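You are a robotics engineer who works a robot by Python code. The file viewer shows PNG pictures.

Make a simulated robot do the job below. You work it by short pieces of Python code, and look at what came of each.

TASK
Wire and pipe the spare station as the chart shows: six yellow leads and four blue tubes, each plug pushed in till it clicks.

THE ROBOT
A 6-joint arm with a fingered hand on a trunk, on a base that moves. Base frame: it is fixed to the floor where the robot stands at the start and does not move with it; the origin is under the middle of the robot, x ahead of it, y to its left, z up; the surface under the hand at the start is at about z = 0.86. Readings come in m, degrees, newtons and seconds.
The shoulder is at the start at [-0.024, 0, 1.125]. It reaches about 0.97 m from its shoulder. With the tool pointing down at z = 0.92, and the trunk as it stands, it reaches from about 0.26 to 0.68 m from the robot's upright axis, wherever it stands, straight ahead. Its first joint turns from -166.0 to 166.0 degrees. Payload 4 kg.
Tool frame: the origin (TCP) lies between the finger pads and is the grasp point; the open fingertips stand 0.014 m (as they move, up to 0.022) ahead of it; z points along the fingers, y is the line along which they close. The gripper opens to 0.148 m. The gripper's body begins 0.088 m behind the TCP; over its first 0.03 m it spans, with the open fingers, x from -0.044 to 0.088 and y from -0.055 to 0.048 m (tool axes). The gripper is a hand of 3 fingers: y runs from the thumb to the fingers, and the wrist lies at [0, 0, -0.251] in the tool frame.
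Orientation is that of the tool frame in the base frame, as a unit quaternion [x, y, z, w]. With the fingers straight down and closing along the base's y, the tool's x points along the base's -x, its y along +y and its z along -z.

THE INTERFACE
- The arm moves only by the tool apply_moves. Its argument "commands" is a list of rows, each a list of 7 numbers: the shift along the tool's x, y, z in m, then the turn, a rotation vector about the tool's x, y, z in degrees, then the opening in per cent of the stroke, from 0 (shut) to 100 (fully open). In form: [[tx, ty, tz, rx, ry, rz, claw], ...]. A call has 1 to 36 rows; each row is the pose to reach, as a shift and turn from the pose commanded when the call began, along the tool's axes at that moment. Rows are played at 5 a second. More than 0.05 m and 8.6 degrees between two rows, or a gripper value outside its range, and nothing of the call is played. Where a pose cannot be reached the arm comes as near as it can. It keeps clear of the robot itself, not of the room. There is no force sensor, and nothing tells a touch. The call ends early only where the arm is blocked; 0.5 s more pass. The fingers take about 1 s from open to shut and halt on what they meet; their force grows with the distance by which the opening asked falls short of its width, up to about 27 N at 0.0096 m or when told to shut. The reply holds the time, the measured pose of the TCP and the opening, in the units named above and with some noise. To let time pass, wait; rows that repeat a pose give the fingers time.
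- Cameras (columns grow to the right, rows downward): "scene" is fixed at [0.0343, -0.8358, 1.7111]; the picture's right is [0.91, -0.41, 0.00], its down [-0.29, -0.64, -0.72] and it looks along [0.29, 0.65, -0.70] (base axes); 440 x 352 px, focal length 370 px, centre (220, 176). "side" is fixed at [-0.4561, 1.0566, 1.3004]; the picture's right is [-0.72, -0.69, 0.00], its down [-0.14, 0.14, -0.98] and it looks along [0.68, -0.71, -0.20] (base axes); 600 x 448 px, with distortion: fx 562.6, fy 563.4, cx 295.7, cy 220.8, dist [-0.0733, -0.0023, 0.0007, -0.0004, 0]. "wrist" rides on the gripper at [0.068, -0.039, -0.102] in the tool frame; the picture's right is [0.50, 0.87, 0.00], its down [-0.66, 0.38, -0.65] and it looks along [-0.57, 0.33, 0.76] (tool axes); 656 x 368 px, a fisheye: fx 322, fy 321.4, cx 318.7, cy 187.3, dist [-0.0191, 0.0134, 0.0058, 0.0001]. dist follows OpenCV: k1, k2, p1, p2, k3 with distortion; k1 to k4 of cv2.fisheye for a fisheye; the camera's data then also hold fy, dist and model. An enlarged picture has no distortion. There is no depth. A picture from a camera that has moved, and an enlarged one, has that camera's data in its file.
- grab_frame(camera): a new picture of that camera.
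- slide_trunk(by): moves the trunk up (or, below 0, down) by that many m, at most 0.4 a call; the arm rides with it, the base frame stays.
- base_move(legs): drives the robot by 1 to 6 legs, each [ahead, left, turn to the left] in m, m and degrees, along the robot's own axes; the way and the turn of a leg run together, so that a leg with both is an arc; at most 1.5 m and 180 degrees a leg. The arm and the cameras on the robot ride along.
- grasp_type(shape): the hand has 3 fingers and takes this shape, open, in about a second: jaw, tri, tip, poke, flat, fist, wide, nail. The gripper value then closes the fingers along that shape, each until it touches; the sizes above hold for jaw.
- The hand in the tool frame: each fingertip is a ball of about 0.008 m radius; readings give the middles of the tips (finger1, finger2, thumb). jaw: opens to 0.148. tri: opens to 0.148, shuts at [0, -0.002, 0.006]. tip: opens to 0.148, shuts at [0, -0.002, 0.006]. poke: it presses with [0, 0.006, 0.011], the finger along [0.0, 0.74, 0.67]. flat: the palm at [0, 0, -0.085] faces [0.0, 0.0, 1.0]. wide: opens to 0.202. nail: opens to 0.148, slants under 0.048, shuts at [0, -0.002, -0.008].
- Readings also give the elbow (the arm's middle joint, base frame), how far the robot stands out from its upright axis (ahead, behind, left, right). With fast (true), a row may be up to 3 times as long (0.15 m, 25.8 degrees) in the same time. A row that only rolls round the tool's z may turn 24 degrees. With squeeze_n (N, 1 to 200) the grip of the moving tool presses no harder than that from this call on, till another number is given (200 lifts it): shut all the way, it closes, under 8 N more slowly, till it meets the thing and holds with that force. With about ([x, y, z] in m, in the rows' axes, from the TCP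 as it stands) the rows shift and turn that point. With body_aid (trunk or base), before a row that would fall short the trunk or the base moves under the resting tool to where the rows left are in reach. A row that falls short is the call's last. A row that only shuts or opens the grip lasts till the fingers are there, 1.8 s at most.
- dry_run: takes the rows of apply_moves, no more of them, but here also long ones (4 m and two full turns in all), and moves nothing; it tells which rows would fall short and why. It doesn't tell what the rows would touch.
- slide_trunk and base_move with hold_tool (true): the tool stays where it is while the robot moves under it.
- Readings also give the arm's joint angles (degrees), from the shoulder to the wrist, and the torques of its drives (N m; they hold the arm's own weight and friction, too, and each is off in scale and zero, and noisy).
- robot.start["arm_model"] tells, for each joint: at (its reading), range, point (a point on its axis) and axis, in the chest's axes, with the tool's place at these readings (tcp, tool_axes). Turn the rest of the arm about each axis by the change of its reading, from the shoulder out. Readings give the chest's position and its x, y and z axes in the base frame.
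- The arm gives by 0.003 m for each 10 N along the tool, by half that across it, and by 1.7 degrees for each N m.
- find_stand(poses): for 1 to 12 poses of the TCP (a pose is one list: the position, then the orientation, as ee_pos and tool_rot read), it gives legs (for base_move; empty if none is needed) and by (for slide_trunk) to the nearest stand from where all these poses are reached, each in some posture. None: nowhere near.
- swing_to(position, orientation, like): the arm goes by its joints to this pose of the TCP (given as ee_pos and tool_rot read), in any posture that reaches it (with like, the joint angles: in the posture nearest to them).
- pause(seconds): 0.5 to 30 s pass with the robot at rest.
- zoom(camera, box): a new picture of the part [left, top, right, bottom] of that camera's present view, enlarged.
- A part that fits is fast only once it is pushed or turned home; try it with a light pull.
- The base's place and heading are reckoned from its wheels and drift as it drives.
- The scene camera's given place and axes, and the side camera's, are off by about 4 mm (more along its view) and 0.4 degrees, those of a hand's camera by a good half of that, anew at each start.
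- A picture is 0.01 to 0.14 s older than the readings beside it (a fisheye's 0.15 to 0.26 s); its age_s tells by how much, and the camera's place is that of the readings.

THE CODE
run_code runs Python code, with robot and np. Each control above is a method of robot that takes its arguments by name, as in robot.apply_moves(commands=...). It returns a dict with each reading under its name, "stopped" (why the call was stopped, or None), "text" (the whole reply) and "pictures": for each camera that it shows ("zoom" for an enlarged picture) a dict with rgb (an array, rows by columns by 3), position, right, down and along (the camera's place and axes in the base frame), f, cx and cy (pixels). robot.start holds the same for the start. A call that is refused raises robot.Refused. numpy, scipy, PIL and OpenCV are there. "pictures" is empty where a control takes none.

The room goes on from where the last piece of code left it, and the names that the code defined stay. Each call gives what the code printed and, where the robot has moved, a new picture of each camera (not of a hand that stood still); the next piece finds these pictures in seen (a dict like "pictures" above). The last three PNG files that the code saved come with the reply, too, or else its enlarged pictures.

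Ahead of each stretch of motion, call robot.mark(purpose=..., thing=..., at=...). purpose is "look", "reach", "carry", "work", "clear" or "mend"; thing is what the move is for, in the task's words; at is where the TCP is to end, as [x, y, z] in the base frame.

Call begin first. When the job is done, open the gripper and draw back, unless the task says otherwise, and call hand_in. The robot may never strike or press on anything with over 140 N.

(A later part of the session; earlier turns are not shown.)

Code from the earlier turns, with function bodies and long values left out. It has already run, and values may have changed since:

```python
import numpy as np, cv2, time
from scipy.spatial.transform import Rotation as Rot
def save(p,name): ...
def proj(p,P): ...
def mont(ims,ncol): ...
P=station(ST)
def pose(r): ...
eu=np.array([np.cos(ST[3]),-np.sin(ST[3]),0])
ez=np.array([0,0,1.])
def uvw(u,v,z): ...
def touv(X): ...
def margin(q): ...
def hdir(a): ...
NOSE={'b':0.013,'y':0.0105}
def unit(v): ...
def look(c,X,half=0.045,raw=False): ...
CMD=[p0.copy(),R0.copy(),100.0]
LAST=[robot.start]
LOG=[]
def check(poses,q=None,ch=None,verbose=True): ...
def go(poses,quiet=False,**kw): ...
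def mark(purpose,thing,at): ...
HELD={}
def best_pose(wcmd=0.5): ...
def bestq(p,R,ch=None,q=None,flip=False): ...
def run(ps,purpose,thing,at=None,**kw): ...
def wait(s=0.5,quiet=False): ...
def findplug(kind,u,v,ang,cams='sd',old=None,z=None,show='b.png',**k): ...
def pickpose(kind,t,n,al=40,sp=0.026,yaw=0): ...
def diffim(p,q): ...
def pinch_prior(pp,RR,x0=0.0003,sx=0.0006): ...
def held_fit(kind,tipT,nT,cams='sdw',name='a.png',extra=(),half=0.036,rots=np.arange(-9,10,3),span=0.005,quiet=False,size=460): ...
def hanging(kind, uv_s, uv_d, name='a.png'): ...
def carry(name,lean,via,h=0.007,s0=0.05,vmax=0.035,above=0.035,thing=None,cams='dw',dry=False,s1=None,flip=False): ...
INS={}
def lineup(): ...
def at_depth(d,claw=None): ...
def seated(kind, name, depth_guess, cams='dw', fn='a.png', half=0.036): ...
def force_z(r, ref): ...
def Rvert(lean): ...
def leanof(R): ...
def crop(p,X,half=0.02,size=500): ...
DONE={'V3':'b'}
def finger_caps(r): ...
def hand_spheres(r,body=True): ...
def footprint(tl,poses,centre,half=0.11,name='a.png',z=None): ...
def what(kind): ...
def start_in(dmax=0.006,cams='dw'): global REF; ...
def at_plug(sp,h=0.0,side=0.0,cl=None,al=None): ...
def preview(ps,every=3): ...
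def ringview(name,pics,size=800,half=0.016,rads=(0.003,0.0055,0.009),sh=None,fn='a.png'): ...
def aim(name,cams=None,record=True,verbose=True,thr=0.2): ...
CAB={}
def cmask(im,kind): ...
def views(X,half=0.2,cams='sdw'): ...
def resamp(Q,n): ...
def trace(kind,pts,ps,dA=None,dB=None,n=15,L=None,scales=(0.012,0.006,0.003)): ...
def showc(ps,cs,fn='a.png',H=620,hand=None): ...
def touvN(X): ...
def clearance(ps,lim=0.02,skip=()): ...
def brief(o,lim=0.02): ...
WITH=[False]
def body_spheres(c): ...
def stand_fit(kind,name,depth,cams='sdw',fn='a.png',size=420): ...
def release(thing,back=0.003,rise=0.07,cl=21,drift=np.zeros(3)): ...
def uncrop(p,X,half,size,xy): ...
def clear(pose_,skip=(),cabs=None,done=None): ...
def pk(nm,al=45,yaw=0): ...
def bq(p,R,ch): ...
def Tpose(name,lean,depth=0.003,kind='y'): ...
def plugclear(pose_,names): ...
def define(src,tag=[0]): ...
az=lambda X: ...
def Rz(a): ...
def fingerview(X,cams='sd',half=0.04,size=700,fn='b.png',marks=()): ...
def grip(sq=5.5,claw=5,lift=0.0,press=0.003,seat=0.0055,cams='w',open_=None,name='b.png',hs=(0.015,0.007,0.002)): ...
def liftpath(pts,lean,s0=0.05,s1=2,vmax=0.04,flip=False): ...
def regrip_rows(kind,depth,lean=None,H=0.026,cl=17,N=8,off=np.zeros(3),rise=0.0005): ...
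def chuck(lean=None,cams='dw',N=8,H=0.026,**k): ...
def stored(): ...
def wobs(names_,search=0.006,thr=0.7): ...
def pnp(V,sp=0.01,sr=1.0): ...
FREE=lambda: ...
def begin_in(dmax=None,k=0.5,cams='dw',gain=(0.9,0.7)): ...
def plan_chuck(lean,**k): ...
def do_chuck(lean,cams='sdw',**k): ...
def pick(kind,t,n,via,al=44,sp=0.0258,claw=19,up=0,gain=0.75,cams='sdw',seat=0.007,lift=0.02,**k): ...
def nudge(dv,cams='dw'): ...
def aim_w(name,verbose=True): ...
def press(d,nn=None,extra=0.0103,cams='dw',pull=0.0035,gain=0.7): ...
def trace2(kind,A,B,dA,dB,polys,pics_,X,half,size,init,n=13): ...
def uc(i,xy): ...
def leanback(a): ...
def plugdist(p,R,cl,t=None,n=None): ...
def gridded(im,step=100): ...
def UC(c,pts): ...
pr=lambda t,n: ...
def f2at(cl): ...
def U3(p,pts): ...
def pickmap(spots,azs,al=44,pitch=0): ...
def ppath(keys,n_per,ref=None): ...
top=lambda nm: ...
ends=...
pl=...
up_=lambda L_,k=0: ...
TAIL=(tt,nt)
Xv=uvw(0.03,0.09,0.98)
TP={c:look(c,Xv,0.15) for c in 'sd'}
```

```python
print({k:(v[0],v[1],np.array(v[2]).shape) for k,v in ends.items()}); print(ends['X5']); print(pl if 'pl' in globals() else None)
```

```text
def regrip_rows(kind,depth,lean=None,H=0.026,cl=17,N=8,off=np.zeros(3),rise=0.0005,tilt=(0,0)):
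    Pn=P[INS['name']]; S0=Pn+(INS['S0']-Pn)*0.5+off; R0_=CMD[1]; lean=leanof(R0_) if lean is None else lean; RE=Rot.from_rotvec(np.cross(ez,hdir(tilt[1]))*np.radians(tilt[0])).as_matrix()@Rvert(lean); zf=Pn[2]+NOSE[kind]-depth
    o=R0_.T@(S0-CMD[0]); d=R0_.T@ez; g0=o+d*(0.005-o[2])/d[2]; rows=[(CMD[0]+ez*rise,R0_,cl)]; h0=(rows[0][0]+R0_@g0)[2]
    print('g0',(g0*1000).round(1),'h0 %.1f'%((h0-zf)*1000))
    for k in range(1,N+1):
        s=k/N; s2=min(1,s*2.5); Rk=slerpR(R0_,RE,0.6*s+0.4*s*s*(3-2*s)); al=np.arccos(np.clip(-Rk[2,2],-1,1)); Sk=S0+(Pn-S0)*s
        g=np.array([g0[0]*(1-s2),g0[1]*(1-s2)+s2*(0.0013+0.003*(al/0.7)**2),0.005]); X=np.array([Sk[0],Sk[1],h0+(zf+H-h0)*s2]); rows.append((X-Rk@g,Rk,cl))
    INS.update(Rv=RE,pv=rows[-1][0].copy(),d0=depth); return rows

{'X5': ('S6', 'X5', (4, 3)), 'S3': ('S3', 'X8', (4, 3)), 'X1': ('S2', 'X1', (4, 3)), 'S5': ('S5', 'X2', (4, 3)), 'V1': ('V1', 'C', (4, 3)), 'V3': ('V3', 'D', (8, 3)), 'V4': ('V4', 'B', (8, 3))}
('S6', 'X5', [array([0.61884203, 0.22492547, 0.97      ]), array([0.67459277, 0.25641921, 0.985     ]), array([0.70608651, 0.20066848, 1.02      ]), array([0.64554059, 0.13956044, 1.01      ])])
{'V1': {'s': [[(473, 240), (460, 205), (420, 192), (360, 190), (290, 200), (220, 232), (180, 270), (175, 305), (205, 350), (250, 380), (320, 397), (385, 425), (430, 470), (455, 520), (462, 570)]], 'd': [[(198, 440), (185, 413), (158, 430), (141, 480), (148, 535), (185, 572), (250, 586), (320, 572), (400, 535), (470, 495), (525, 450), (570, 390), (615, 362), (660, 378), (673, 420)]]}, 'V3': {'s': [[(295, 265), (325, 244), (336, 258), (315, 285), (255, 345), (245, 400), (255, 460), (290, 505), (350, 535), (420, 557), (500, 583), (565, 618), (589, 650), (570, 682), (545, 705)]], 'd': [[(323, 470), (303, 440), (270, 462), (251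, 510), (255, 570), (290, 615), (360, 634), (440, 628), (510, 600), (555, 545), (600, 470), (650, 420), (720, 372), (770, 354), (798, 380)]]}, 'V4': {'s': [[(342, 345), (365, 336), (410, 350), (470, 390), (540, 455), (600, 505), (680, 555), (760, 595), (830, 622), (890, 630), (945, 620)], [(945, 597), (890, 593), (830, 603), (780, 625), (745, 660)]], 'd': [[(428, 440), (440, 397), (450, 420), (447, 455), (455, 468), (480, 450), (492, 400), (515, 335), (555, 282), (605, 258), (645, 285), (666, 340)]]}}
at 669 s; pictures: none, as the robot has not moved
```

```python
pl={'S5':{'s':[[(314,525),(318,470),(345,425),(400,385),(480,368),(560,350),(620,318),(700,275),(745,245),(790,240),(840,252),(862,280),(853,340),(815,430),(800,560),(782,680),(760,790),(745,855)]],
 'd':[[(397,650),(392,570),(370,525),(320,500),(260,488),(215,440),(180,380),(178,330),(210,285),(290,255),(370,238),(450,240),(560,252),(650,305),(740,365),(800,430),(815,520)]]},
 'X5':{'s':[[(357,600),(360,530),(385,475),(440,425),(500,390),(570,355),(640,322),(720,297),(790,288),(845,295),(835,335),(790,395),(720,445),(640,530),(560,620),(500,700),(472,760),(470,800)]],
 'd':[[(530,625),(525,570),(490,535),(400,508),(320,490),(245,465),(215,410),(225,350),(270,290),(340,262),(430,258),(520,275),(600,318),(690,370),(760,440),(808,510),(815,585)]]},
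 'X1':{'s':[[(532,490),(538,420),(580,375),(650,325),(760,245),(820,205),(900,178),(950,180)],[(950,545),(900,615),(840,665),(760,682),(710,700),(695,760)]],
 'd':[[(287,600),(275,530),(230,460),(170,390),(110,345),(87,300),(110,235),(170,210),(280,215),(370,245),(450,295),(560,370),(640,425),(695,460),(702,540)]]}}
ends['S5']=('S5','X2',[uvw(0.03,0.138,0.98),uvw(0.11,0.135,1.01),uvw(0.12,0.07,1.04),uvw(0.08,0.0,1.01)])
retrace(pl,0.13)
for ch in (95,105,115):
    print(ch); ps=stand_up(ch,H=0.024,dry=True)
```

```text
S5 len 0.403 [[0.0, 0.13, 0.945], [0.021, 0.137, 0.98], [0.069, 0.142, 0.982], [0.112, 0.138, 1.004], [0.136, 0.102, 1.022], [0.118, 0.056, 1.028], [0.091, 0.015, 1.019], [0.074, -0.022, 0.989], [0.062, -0.04, 0.945]]
X5 len 0.404 [[0.0, 0.09, 0.945], [0.016, 0.111, 0.975], [0.061, 0.135, 0.98], [0.105, 0.129, 0.999], [0.129, 0.092, 1.02], [0.105, 0.049, 1.023], [0.062, 0.028, 1.009], [0.023, 0.009, 0.985], [0.0, -0.0, 0.945]]
X1 len 0.402 [[0.062, 0.13, 0.945], [0.082, 0.137, 0.981], [0.126, 0.145, 1.003], [0.167, 0.135, 1.025], [0.182, 0.092, 1.033], [0.162, 0.047, 1.017], [0.134, 0.015, 0.988], [0.092, -0.004, 0.968], [0.062, -0.0, 0.945]]
95
g0 [ 0.  13.9  5. ] h0 28.3
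rows 10 margin 28 maxstep 6 err 0.0000 q end [-18.  44.  68.  -3.  60. 114.] min|q6| 60
clear mm(row): cS5 -6(9) S -1(0) cX1 0(9) cX5 7(10) pS2 13(4) pS5 18(11)
105
g0 [ 0.  13.9  5. ] h0 28.3
rows 10 margin 28 maxstep 6 err 0.0000 q end [-18.  44.  68.  -3.  60. 104.] min|q6| 60
clear mm(row): cS5 -11(10) S -1(0) cX5 3(11) cX1 7(9) pS2 12(4) pS5 20(11)
115
g0 [ 0.  13.9  5. ] h0 28.3
rows 9 margin 28 maxstep 7 err 0.0000 q end [-18.  44.  68.  -3.  60.  94.] min|q6| 60
clear mm(row): cS5 -10(6) cX5 -5(10) S -1(0) pS2 7(10) cX1 12(9)
at 669 s; pictures: a.png
```

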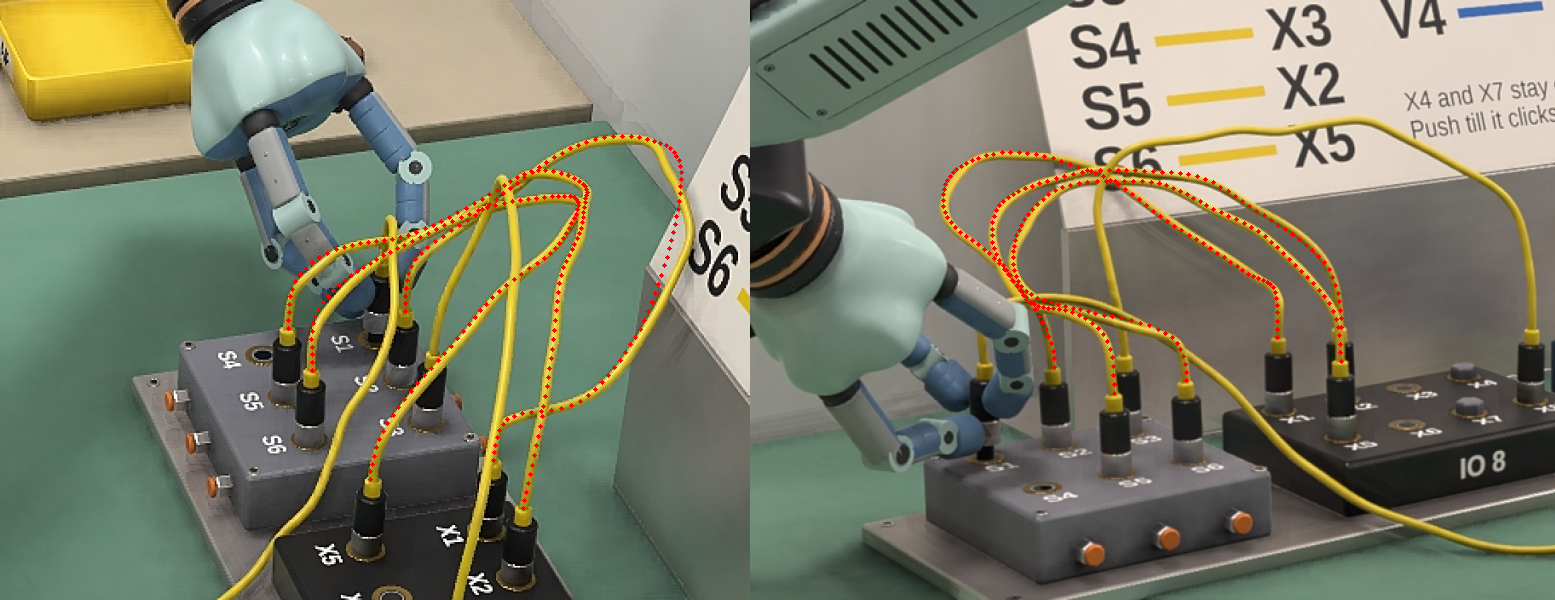

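```python
d,nn=stand_up(97,H=0.024,cams='dw')
```

```text
g0 [ 0.  13.9  5. ] h0 28.3
rows 10 margin 28 maxstep 6 err 0.0000 q end [-18.  44.  68.  -3.  60. 112.] min|q6| 60
t 674.9 stop None uvz [0.0608 0.1705 0.9416] err(world mm) [-1.1 -0.6  0.4] rot [-0.12 -0.11 -0.09] gap 0.0177
  tips [[15.3, 7.8, 6.9], [-16.4, 8.9, 6.6], [-0.7, -17.8, 6.6]] q [-18.5, 44.2, 0.0, 68.1, -2.9, 60.5, 112.1] tq [-1.49, -22.85, 0.0, -6.59, -0.16, -0.01, 0.04]
depth 0.11 top leans (u,v deg) [3.5 2. ] [(178, 186, 0.07), (155, 160, 0.13)] [[0.0, 0.0, 0.0], [-0.9, -0.3, -0.8]]
axis in hand [2.4 0.2]
at 675 s; pictures: scene, wrist, side, a.png
```

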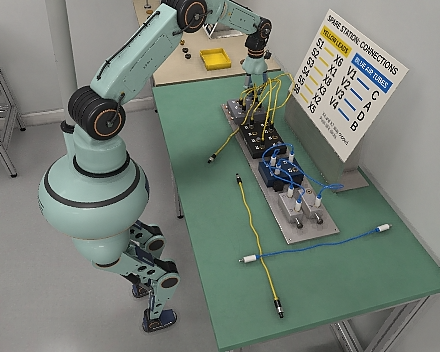

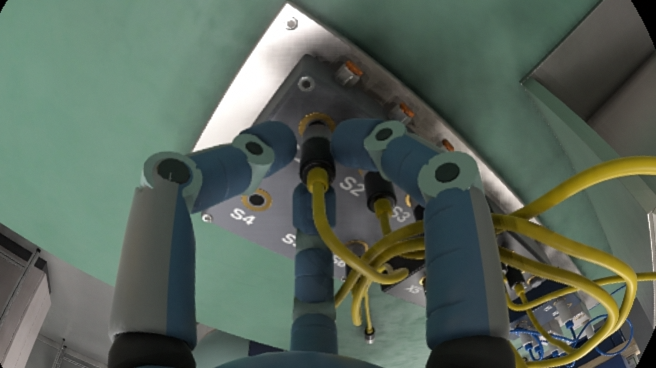

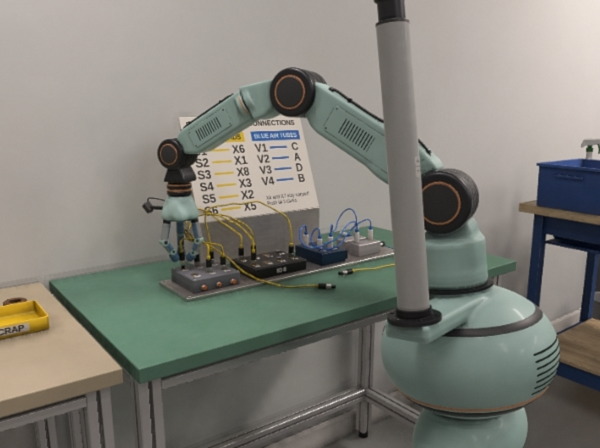

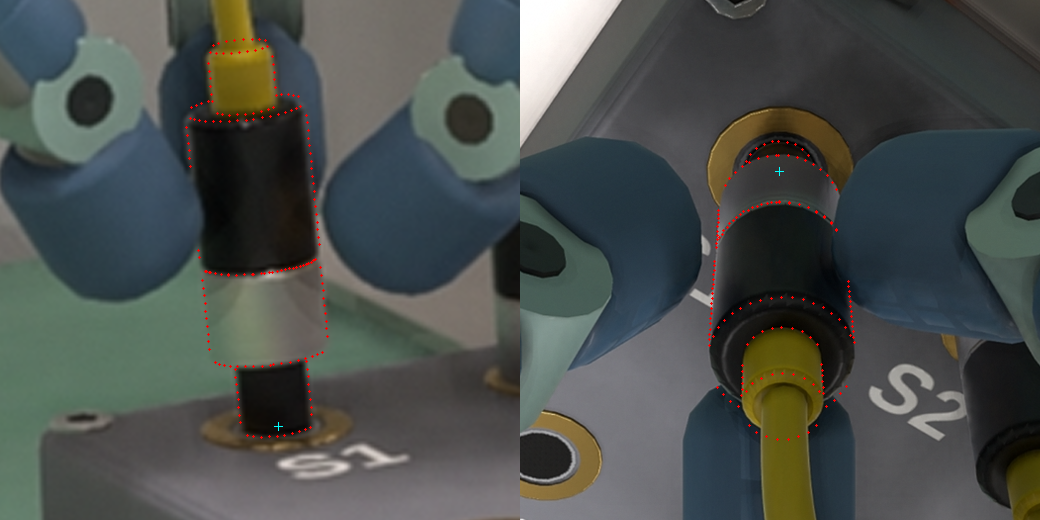

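```python
d,nn=shut_c(k=0.4,cams='dw')
pp,RR=best_pose(0.6); t_=P['S1']+nn*d; held_fit('y',RR.T@(t_-pp),RR.T@nn,cams='dw',extra=[P['S1']],rots=(-3,0,3),span=0.004); e=aim('S1')
```

```text
t 676.4 stop None uvz [0.0607 0.1709 0.9413] err(world mm) [-2.2 -0.3  0.1] rot [-0.12 -0.23 -0.09] gap 0.0074
  tips [[11.4, 7.3, 5.7], [-11.1, 5.6, 6.6], [0.2, -11.4, 5.9]] q [-18.5, 44.3, 0.0, 67.9, -2.9, 60.5, 112.0] tq [-1.07, -23.56, -0.16, -6.89, 0.01, 0.0, 0.02]
depth 0.11 top leans (u,v deg) [2.2 1.4] [(152, 160, 0.07), (104, 114, 0.13)] [[0.0, 0.0, 0.0], [-1.0, -0.2, -0.1]]
axis in hand [1.1 0.7]
tip [-1.4  1.3 37.4] alpha -0.9 side -2.7 tilt 2.8 sp 21.3 off [ 0.1 -7.1  0.1] [(151, 158, 0.09), (106, 115, 0.17)] score [3.2, 3.8] shifts [[0.8, 0.5, 0.9], [-0.0, 0.0, 0.0]]
[('d', 0.72, [-0.1, -0.0, -0.1], [-0.4, 0.4, 0.4]), ('w', 0.51, [-0.7, 0.2, 0.3], [-0.5, -0.2, -1.0])]
tip - socket (u,v,z mm) [0.06 0.1  0.15] sd [0.25 0.2  0.16]
at 676 s; pictures: scene, wrist, side, b.png, a.png
```

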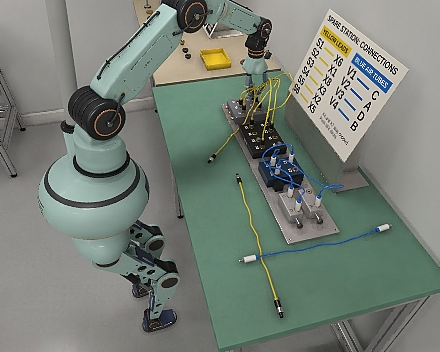

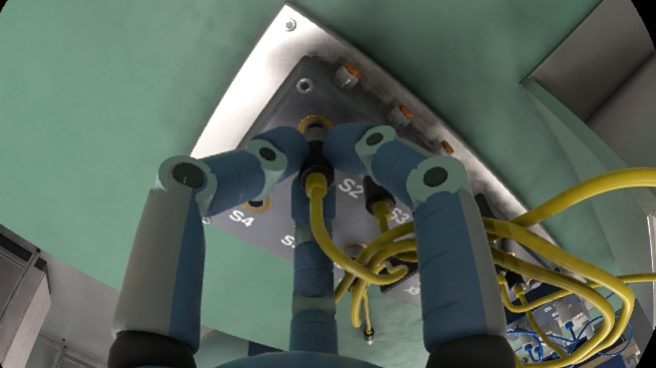

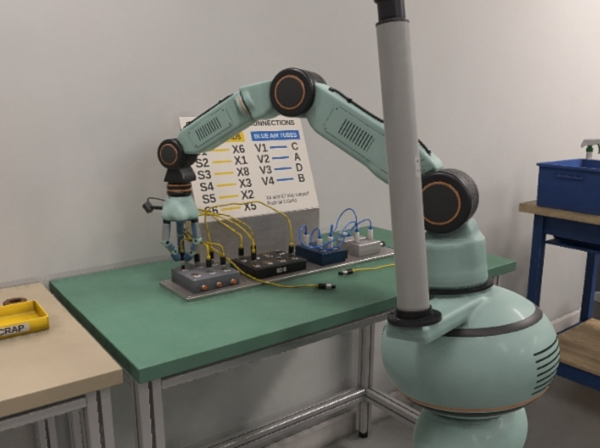

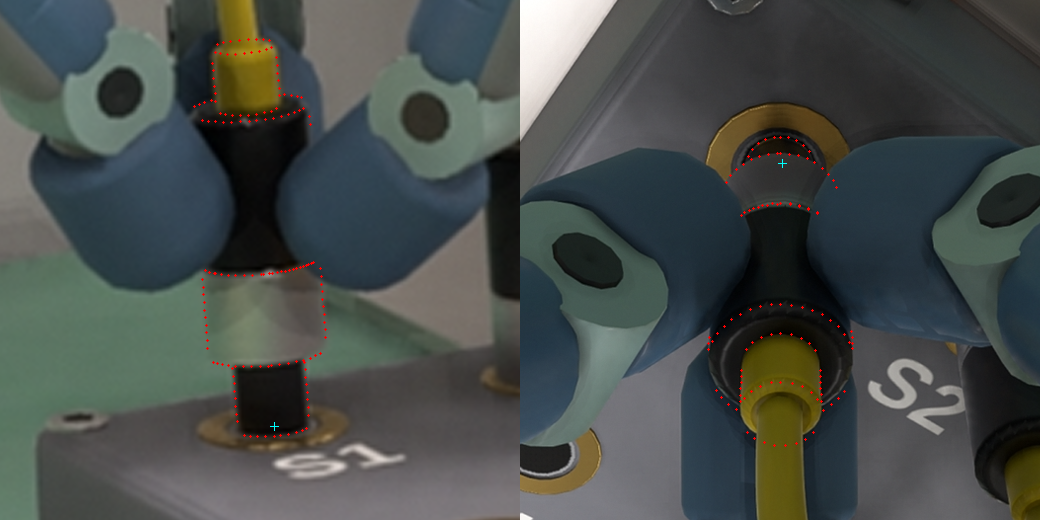

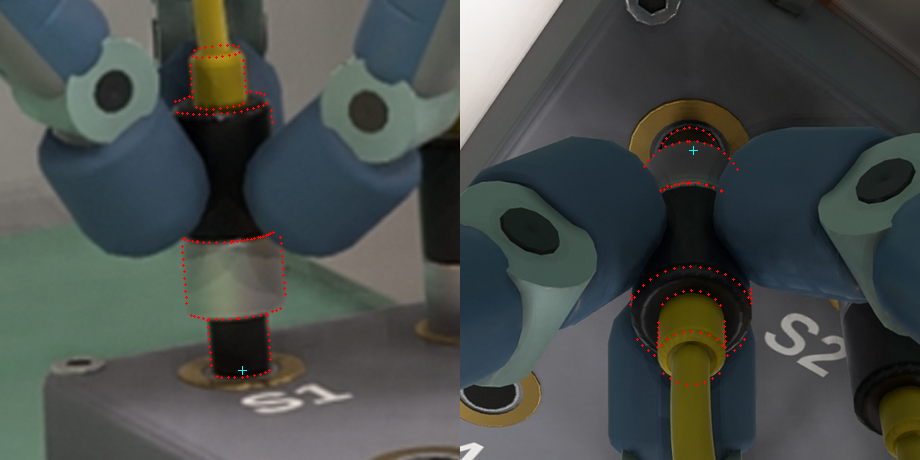

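```python
def press_rot(t_,n_,extra=0.0103,cams='dw',k=0.8):
    kind=HELD['kind']; name=HELD['name']; p0,R0_=CMD[0].copy(),CMD[1].copy(); rv=np.cross(n_,-ez)*k; travel=NOSE[kind]+(t_[2]-P[name][2]); D_=travel+extra; rows=[]
    for kk,f_ in ((0.05,0.4),(0.13,0.8),(0.26,1),(0.45,1),(0.67,1),(0.84,1),(0.95,1),(1.0,1)):
        Q_=Rot.from_rotvec(rv*f_).as_matrix(); rows.append((t_+Q_@(p0-t_)-ez*D_*kk,Q_@R0_,2))
    mark('work',what(kind)+' into '+name,rows[-1][0]+ez*extra); z0=pose(LAST[0])[0][2]
    r=go(rows); print('push force',force_z(r,INS['ref']),'hand moved %.1f'%((z0-r['ee_pos'][2])*1000)); return light_pull(name,cams)
print(press_rot(P['S1']+ez*0.0001,HELD['nw']))
```

```text
t 678.3 stop None uvz [0.0611 0.1708 0.9292] err(world mm) [-0.4 -0.   8.4] rot [-0.24 -0.31 -0.1 ] gap 0.0079
  tips [[11.4, 7.3, 5.7], [-11.1, 5.6, 6.6], [0.2, -11.4, 5.9]] q [-18.5, 43.6, 0.0, 71.7, -3.3, 55.2, 112.3] tq [-0.53, -12.4, 0.0, -0.93, -0.15, -0.09, 0.04]
push force [-0.9  0.1 17.5] hand moved 12.1
depth 10.83 top leans (u,v deg) [ 3.4 -0.9] [(114, 116, 0.09), (98, 107, 0.13)] [[0.0, 0.0, 0.0], [0.1, 2.1, -1.6]]
t 679.2 stop None uvz [0.0608 0.1714 0.9299] err(world mm) [-0.6  0.6 -2.2] rot [-0.23  0.15 -0.1 ] gap 0.008
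  tips [[11.4, 7.3, 5.7], [-11.1, 5.6, 6.6], [0.2, -11.4, 5.9]] q [-18.4, 43.5, 0.0, 71.5, -3.2, 55.8, 112.2] tq [-0.04, -24.81, 0.14, -8.88, -0.35, -0.34, -0.04]
pull force [-1.9  1.  -3.6]
depth 10.53 top leans (u,v deg) [ 1.6 -0.1] [(127, 134, 0.1), (92, 105, 0.1)] [[0.0, 0.0, 0.0], [-1.8, 0.4, -0.1]]
(np.float64(0.010829141871768422), np.float64(0.010531219712986206))
at 679 s; pictures: scene, wrist, side, a.png
```

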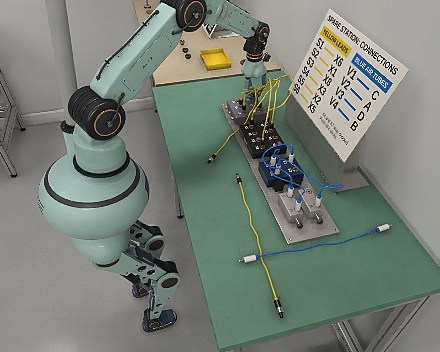

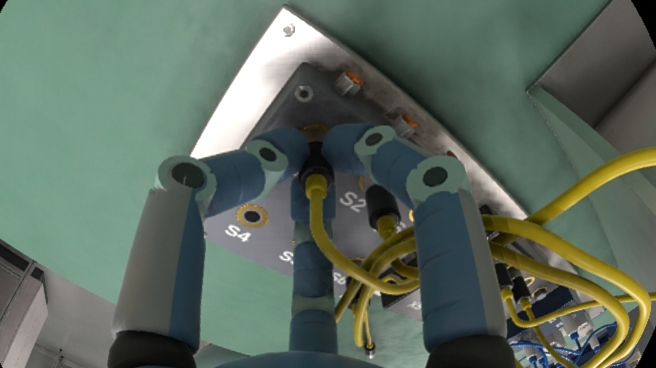

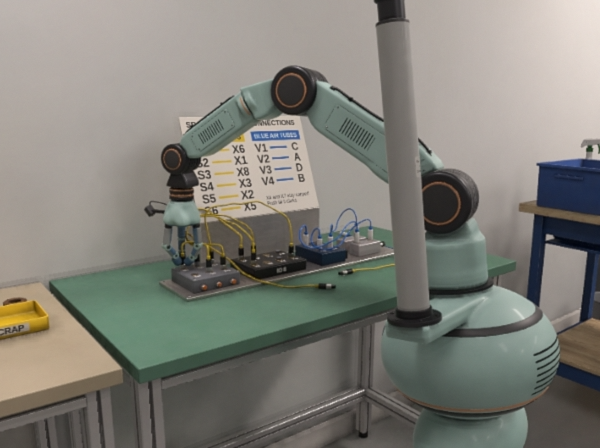

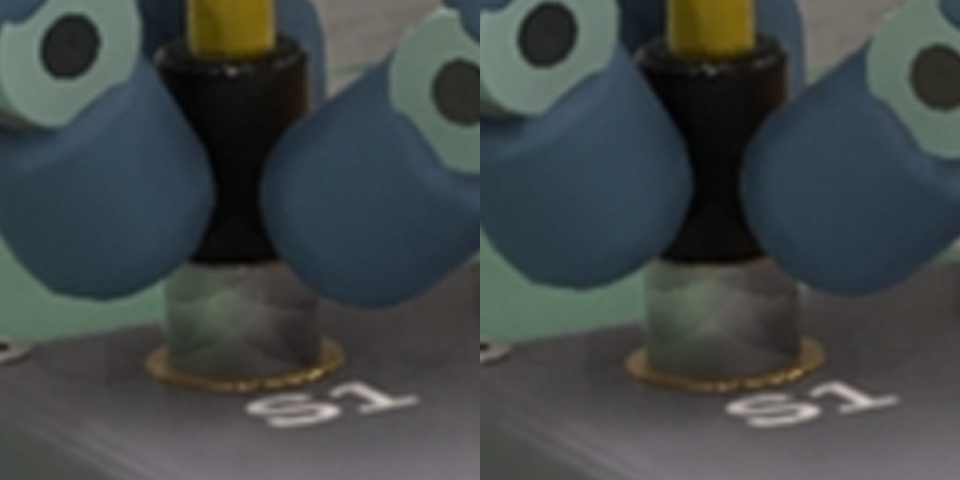

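```python
DONE['S1']='y'; WITH[0]=False
Xv=uvw(0.0,0.08,0.96); TP={c:look(c,Xv,0.18) for c in 'sd'}
save(mont([gridded(crop(TP[c],Xv,0.16,950)) for c in 'sd'],2),'a.png')
U=touv(TAIL[0]); tt,nt,_=findplug('y',U[0],U[1],223)
```

```text
tip uv [-0.1547 -0.0685  0.8676] ang -136.7 pitch -0.2 [(77, 189, 0.06), (63, 199, 0.06)] score 1.5
at 679 s; pictures: a.png, b.png
```

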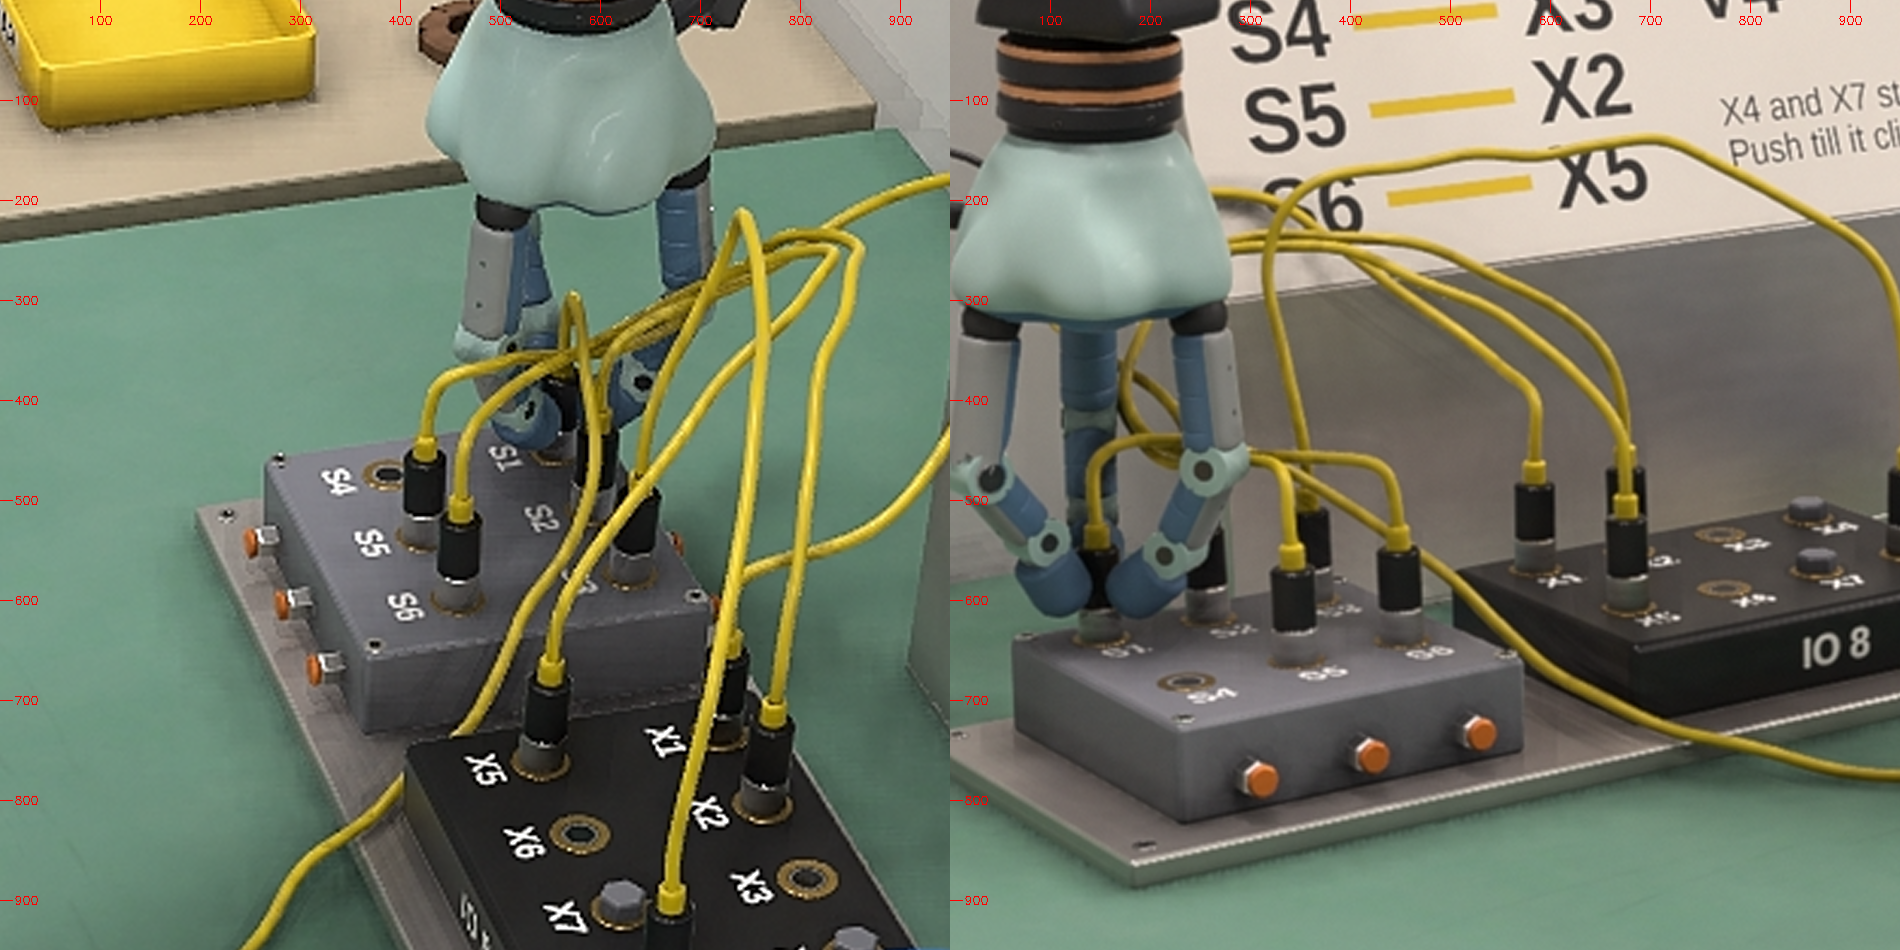

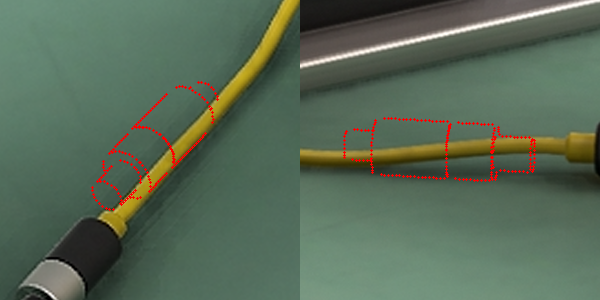

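```python
X=uvw(-0.15,-0.09,0.867); p=look('s',X,0.1); save(gridded(crop(p,X,0.1,900)),'a.png')
```

```text
at 679 s; pictures: a.png
```

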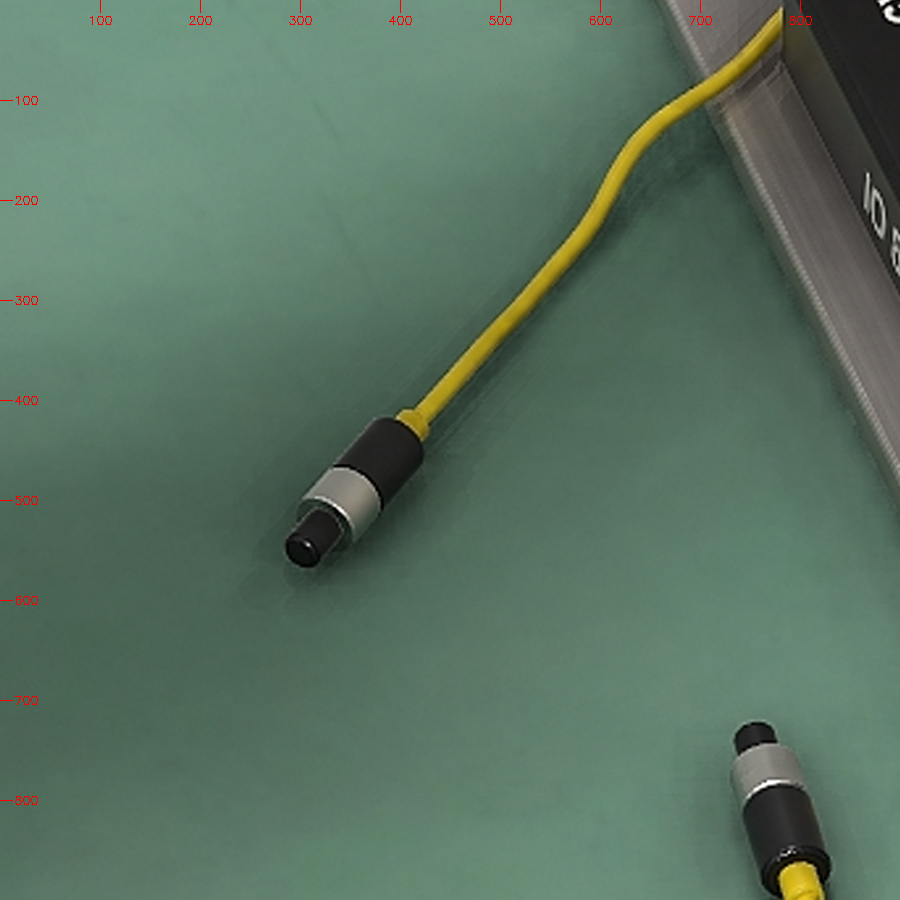

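```python
tt,nt,_=fromcrop('y',p,X,0.1,900,(303,549),(412,422))
for al in (44,):
  for yaw in (0,):
    pg,R,pin,nh=pickpose('y',tt,nt,al,0.026,yaw); q=bestq(pg,R); print(al,yaw,None if q is None else (q.round(0).tolist(),round(margin(q))),brief(clear((pg,R,19)),0.03),touv(pg+R@[0,0,-0.251]).round(3))
leanmap('X6','y')
for cl in range(0,360,15):
    R_=Rvert(cl); p_=P['X6']+ez*0.0295; print('chuck',cl,brief(clear((p_,R_,19)),0.022))
```

```text
tip uv [-0.1904 -0.1153  0.8677] ang -134.1 pitch 0.2 [(188, 189, 0.14), (198, 199, 0.1)] score 4.8
44 0 ([-9.0, 40.0, 106.0, -21.0, 70.0, -11.0], 41) table -1 [-0.04   0.039  1.055]
X6 30(m6 q6 103): pX1 -14, chart -11 | cS5 -27
  45(m14 q6 97): pX1 -2, stand 2 | cX5 -26
  60(m21 q6 89): pX5 3, X 9 | cS3 -27
  75(m27 q6 80): pX5 -6, X 9 | cX5 -13
  90(m31 q6 71): pX5 -16, X 9 | cS3 -2
  105(m33 q6 62): pX5 -6, X 9 | cX5 -2
  120(m34 q6 52): pX5 3, X 9 | cX5 -5
  135(m28 q6 43): X 9, pX5 11 | cX5 -8
  150(m20 q6 36): pX5 8, X 9 | cX5 -8
  165(m14 q6 30): pX5 5, X 9 | cX5 -4
  210(m13 q6 29): X 9, pX5 10 | cX5 13
  225(m19 q6 35): X 9, pX5 14 | cS3 6
  240(m26 q6 42): X 9, pX5 18 | cS3 -7
  255(m33 q6 51): pX8 3, X 9 | cS3 -6
  270(m33 q6 60): pX8 -12, X 9 | cS3 -12
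  285(m31 q6 69): pX8 3, X 9 | cS3 -11
  300(m28 q6 79): X 9, pX5 18 | cS3 -9
  315(m22 q6 88): X 9, pX5 14 | cS3 -4
  330(m16 q6 96): chart -11, X 9 | cS3 7
  345(m7 q6 102): chart -27, pX2 -1 | cX5 2
chuck 0 cS3 -14 cS5 3 pX5 3 cX5 9 pX2 13 X 15
chuck 15 cS3 -14 cS5 7 pX5 11 X 15 pX2 15 cX5 18 cX1 19
chuck 30 cS3 -14 cX1 14 X 15 cX5 17 cS5 18 pX5 18 pX2 21
chuck 45 cS3 -14 cX5 5 pX5 11 X 15 cX1 18
chuck 60 cS3 -14 cX5 -6 pX5 4 X 15
chuck 75 cS3 -14 cX5 -8 pX5 -3 X 15 cS5 15
chuck 90 cS3 -14 cX5 -10 pX5 -7 cS5 8 X 15 pX2 18
chuck 105 cS3 -14 pX5 -3 cX5 -1 cS5 10 pX2 10 X 15
chuck 120 cS3 -14 cS5 3 pX5 4 pX2 7 cX5 9 X 15
chuck 135 cS3 -14 cS5 7 pX2 10 pX5 11 X 15 cX5 17 cX1 19
chuck 150 cS3 -14 cX1 13 X 15 cX5 17 pX5 18 pX2 18 pX1 18 cS5 19
chuck 165 cS3 -14 cX5 6 pX5 11 X 15 cX1 17 pX1 20
chuck 180 cS3 -14 cX5 -5 pX5 3 X 15
chuck 195 cS3 -14 cX5 -9 pX5 -6 X 15
chuck 210 cS3 -14 pX5 -12 cX5 -9 X 15 pX2 18 cS5 22
chuck 225 cS3 -14 pX5 -6 cX5 -1 cS5 10 pX2 10 X 15
chuck 240 cS3 -14 cS5 3 pX5 3 pX2 7 cX5 9 X 15
chuck 255 cS3 -14 cS5 7 pX2 10 pX5 11 X 15 cX5 18 cX1 19
chuck 270 cS3 -14 cX1 13 X 15 cX5 17 pX5 18 pX2 18 pX1 18 cS5 19
chuck 285 cS3 -14 cX5 6 pX5 11 X 15 cX1 17 pX1 20
chuck 300 cS3 -14 cX5 -5 pX5 3 X 15
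chuck 315 cS3 -14 cX5 -9 pX5 -6 X 15
chuck 330 cS3 -14 pX5 -12 cX5 -9 X 15 pX2 21
chuck 345 cS3 -14 pX5 -6 cX5 -1 cS5 11 X 15 pX2 15
at 679 s; pictures: b.png
```

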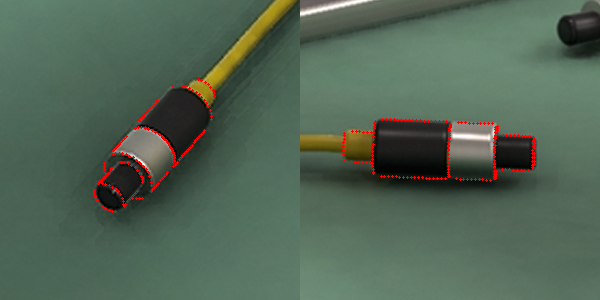

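```python
feet(['S1','S2','S3','S5','S6','X1','X2','X5','X8'],'d','a.png'); feet(['S2','S3','S5','S6','X1','X2','X5','X8'],'s','b.png',ncol=4)
for k in ['S3','S5','S6','X1','X2','X5','X8']: print(k,depth_of(k)[0])
```

```text
S3 [np.float64(-0.52), np.float64(-0.21)]
S5 [np.float64(-0.29), np.float64(0.22)]
S6 [np.float64(-0.76), np.float64(0.19)]
X1 [np.float64(-0.18), np.float64(-0.33)]
X2 [np.float64(-0.56), np.float64(-0.2)]
X5 [np.float64(-0.76), np.float64(-0.67)]
X8 [np.float64(-0.05), np.float64(-0.14)]
at 679 s; pictures: a.png, b.png
```

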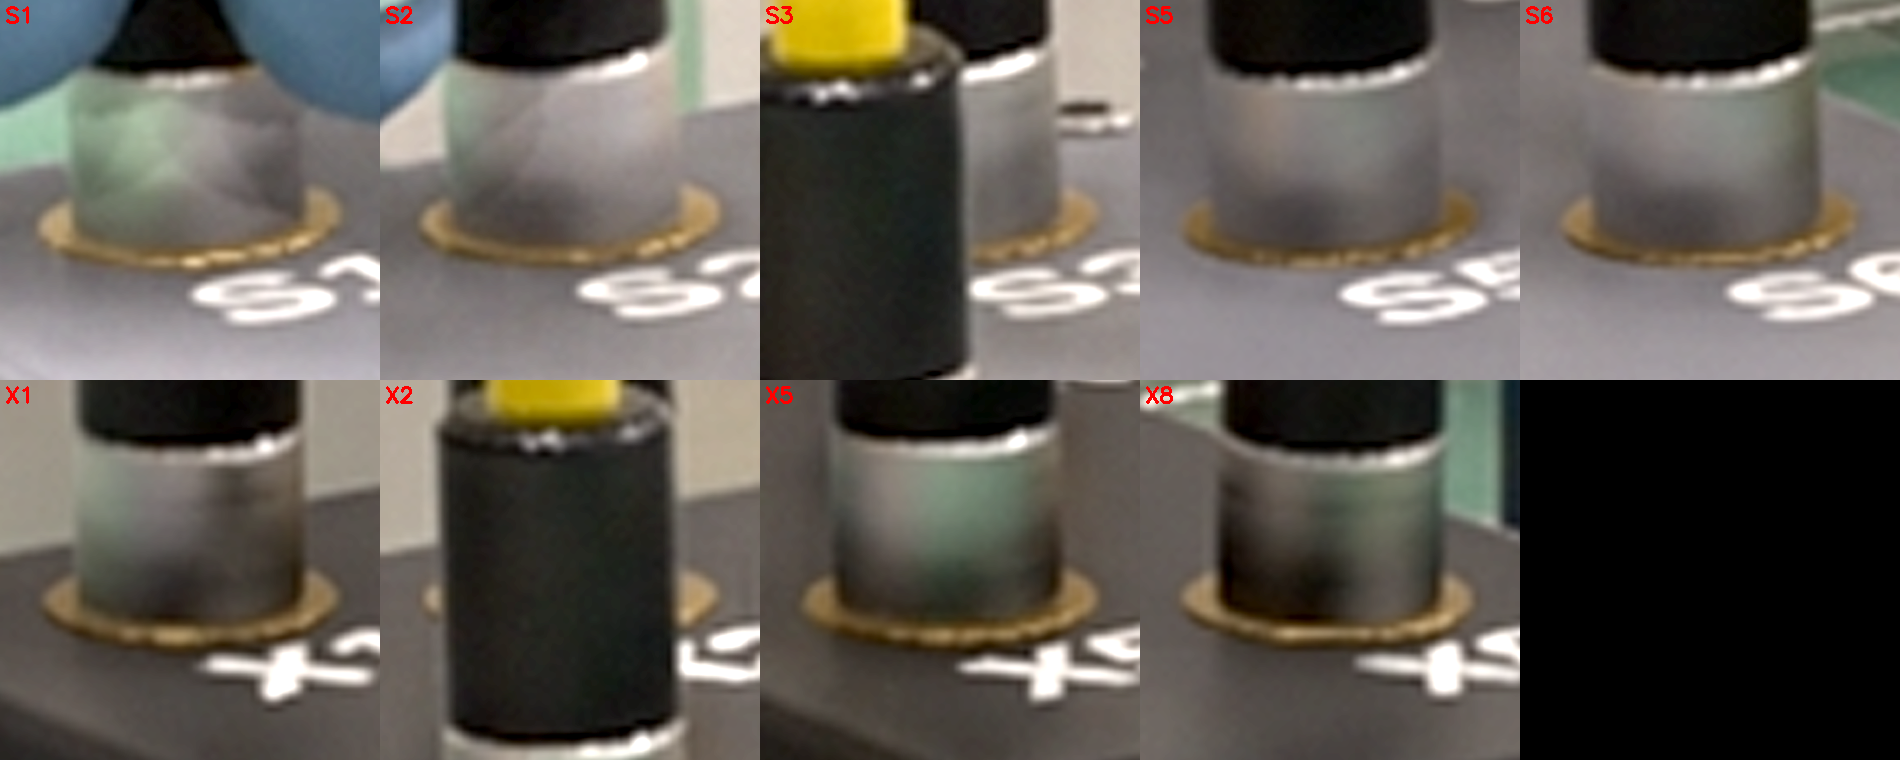

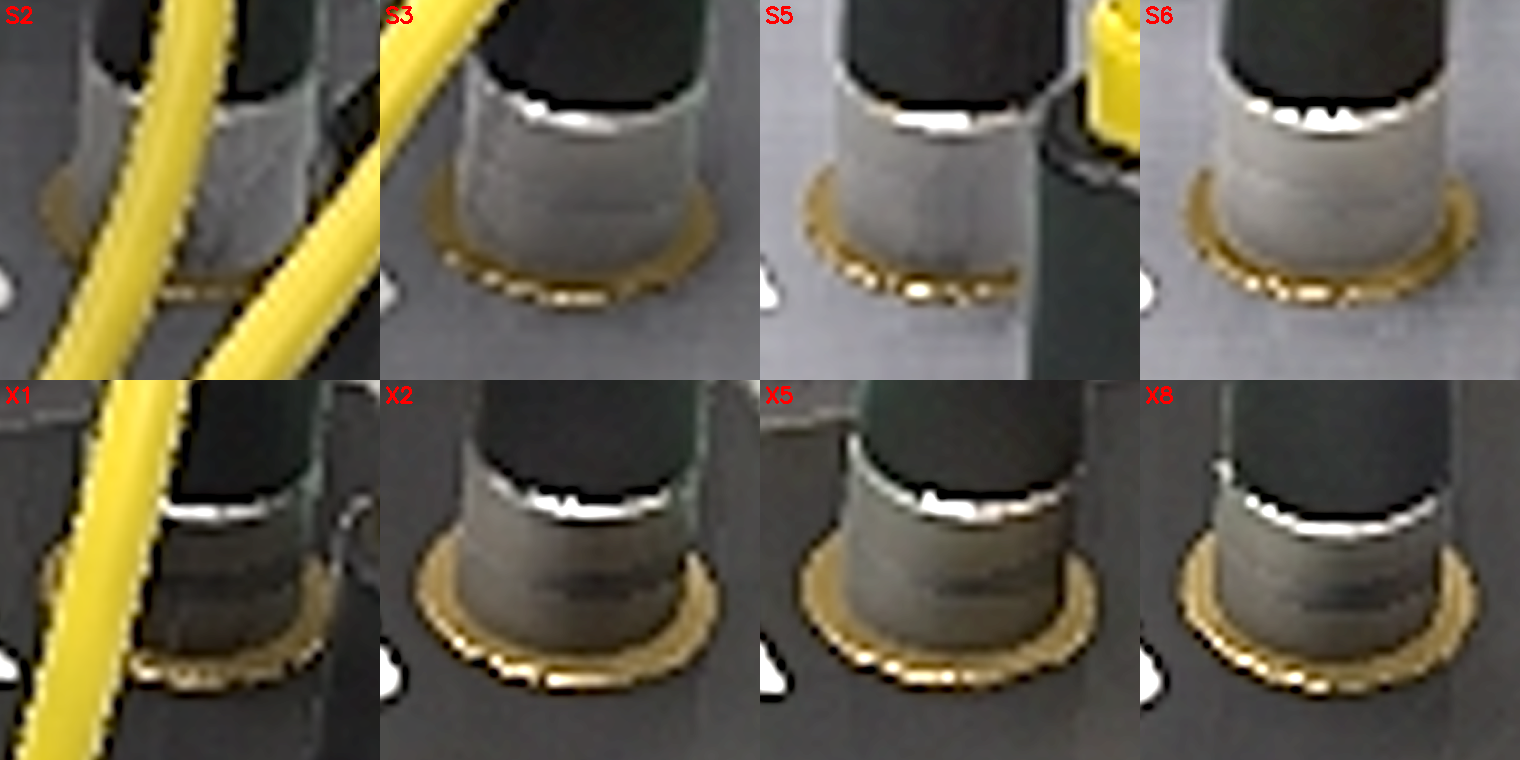

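```python
from scipy.ndimage import map_coordinates, gaussian_filter1d
def samp(p,Xs):
    sh=Xs.shape[:-1]; uv=proj(p,Xs.reshape(-1,3)); return np.stack([map_coordinates(p['rgb'][...,k].astype(float),[uv[:,1],uv[:,0]],order=1,mode='nearest') for k in range(3)],-1).reshape(*sh,3)
def collar_h(name,c,nf=3,R=0.0072,Rr=None):
    out=[]
    for _ in range(nf):
        p=look(c,P[name]+ez*0.008,0.02); w=unit((p['position']-P[name])*[1,1,0]); t=np.cross(ez,w); az=np.radians(np.linspace(-45,45,13)); E=np.cos(az)[:,None]*w+np.sin(az)[:,None]*t
        zs=np.linspace(0.007,0.016,181); I=samp(p,P[name]+E[:,None]*R+zs[None,:,None]*ez).mean(-1); g=-gaussian_filter1d(np.log(I+15),4,axis=1,order=1); ze=zs[g.argmax(1)]
        rs=np.linspace(0.0075,0.014,131); J=samp(p,P[name]+E[:,None]*rs[None,:,None]); y=J[...,0]-J[...,2]; y=gaussian_filter1d(y,3,axis=1); rc=[]
        for row in y:
            k=row.argmax(); h=(row[k]+np.median(row[-20:]))/2; j=k+np.argmax(row[k:]<h); rc.append(rs[j])
        el=np.arcsin(unit(p['position']-P[name])[2]); out.append((np.median(ze),np.median(rc),el))
    ze,rc,el=np.mean(out,0); return ze*1000,rc*1000,(ze+(rc-0.0098)*np.tan(el))*1000
for k in ['S1','S2','S3','S5','S6','X1','X2','X5','X8']: print(k,[np.round(collar_h(k,c),2).tolist() for c in 'ds'])
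```

```text
S1 [[11.65, 11.25, 12.07], [12.07, 10.22, 12.33]]
S2 [[12.1, 11.03, 12.45], [12.95, 11.75, 14.2]]
S3 [[12.45, 11.35, 12.89], [12.65, 10.03, 12.8]]
S5 [[11.85, 10.45, 12.04], [12.4, 10.12, 12.61]]
S6 [[12.0, 10.78, 12.29], [12.65, 9.98, 12.77]]
X1 [[12.37, 10.92, 12.67], [12.27, 10.15, 12.52]]
X2 [[12.92, 12.28, 13.59], [12.95, 9.9, 13.02]]
X5 [[12.85, 10.7, 13.11], [12.95, 9.85, 12.99]]
X8 [[11.9, 11.12, 12.26], [12.0, 9.92, 12.09]]
at 679 s; pictures: 2291_zoom.png, 2292_zoom.png, 2293_zoom.png
```

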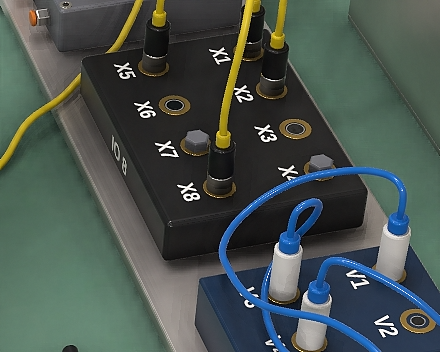

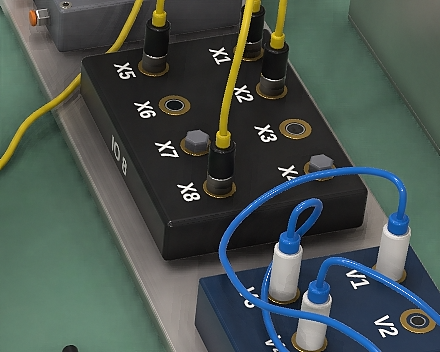

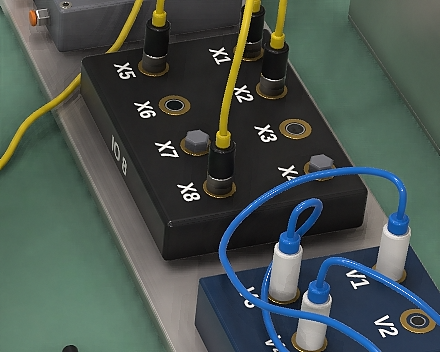

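```python
CAB['S1']=resamp(np.array([uvw(*x) for x in [(.062,.17,.945),(.058,.16,.978),(.047,.135,.983),(.035,.10,.962),(.02,.065,.925),(0,.04,.89),(-.035,.02,.875),(-.07,0,.865),(-.15,-.075,.865)]]),90)
p0,R0=CMD[0].copy(),CMD[1].copy(); a=hdir(100)
st=[(p0-ez*0.002,R0,19),(p0-ez*0.001,R0,19),(p0+ez*0.013,R0,19),(p0+ez*0.038+a*0.010,R0,19)]
for th in (195,205):
    keys=[(p0+ez*0.062+hdir(120)*0.028,Rvert(104)),(uvw(-0.03,0.17,1.02),Rvert(128)),(uvw(-0.045,0.07,1.02),Rvert(165)),(uvw(-0.018,0.0,1.0),Rvert(th-4)),(P['X5']+ez*0.062-eu*0.003,Rvert(th)),(P['X5']+ez*0.031,Rvert(th))]
    ps=kpath(keys,claw=16,start=st[-1]); check(st+ps); clearance(st+ps); armclear(st+ps)
```

```text
rows 20 margin 45 maxstep 11 err 0.0000 q end [ -4.  29. 100.  -1.  44.  -1.] min|q6| 44
clear mm(row): cS5 -9(2) cS3 -7(18) cX1 -1(2) pX5 5(19) cX5 6(0) pS1 7(0) cS1 7(4) S 10(0) pS5 15(0) pS2 16(0) X 16(19)
forearm mm(row):  | last elbow [-0.259 -0.063  1.405] wrist [-0.    -0.     1.183]
rows 21 margin 45 maxstep 10 err 0.0000 q end [ -4.  29. 100.  -1.  44. -11.] min|q6| 44
clear mm(row): cS5 -9(2) cS3 -7(19) cX1 -1(2) cX5 4(18) pX5 5(20) pS1 7(0) cS1 7(4) S 10(0) pS5 15(0) pS2 16(0) X 16(20) pX2 20(20)
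forearm mm(row):  | last elbow [-0.259 -0.063  1.405] wrist [-0.    -0.     1.183]
at 679 s; pictures: none, as the robot has not moved
```

```python
th=200
keys=[(p0+ez*0.062+hdir(120)*0.028,Rvert(104)),(uvw(-0.03,0.17,1.02),Rvert(128)),(uvw(-0.045,0.07,1.02),Rvert(165)),(uvw(-0.018,0.0,1.0),Rvert(th-4)),(P['X5']+ez*0.062-eu*0.003,Rvert(th)),(P['X5']+ez*0.031,Rvert(th))]
ps=kpath(keys,claw=16,start=st[-1])
r=run(st,'clear','yellow lead plug in S1',quiet=True)
if r: r=run(ps,'reach','yellow lead plug in X5')
HELD.update(kind='y',name='X5'); INS.update(name='X5',ref=LOG[-1]); wait(0.5,True); d,nn=standing('sdw',d0=0.0095)
ps_=views(uvw(0.0,0.06,0.96),0.17,'sd'); showc(ps_,[],'b.png',H=600)
```

```text
rows 4 margin 55 maxstep 3 err 0.0000 q end [-19.  41.  69.  -3.  60. 113.] min|q6| 55
rows 17 margin 45 maxstep 10 err 0.0000 q end [ -4.  29. 100.  -1.  44.  -6.] min|q6| 44
t 684.4 stop None uvz [-0.0016  0.0011  0.9303] err(world mm) [-1.4  1.4 -1.2] rot [ 0.09 -0.07 -0.09] gap 0.0233
  tips [[17.5, 9.6, 5.6], [-17.2, 10.3, 6.4], [-0.1, -20.2, 5.1]] q [-4.3, 28.5, 0.0, 100.5, -0.7, 43.3, -5.9] tq [-0.9, -19.34, 0.11, -5.47, -0.01, -0.01, 0.11]
depth 9.51 top leans (u,v deg) [1.9 0.1] [(162, 170, 0.01), (166, 174, 0.1), (160, 170, 0.08)] [[0.0, 0.0, 0.0], [-0.0, -0.0, -0.0], [0.4, -1.3, -0.4]]
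axis in hand [-0.9  1.2]
at 685 s; pictures: scene, wrist, side, a.png, b.png
```

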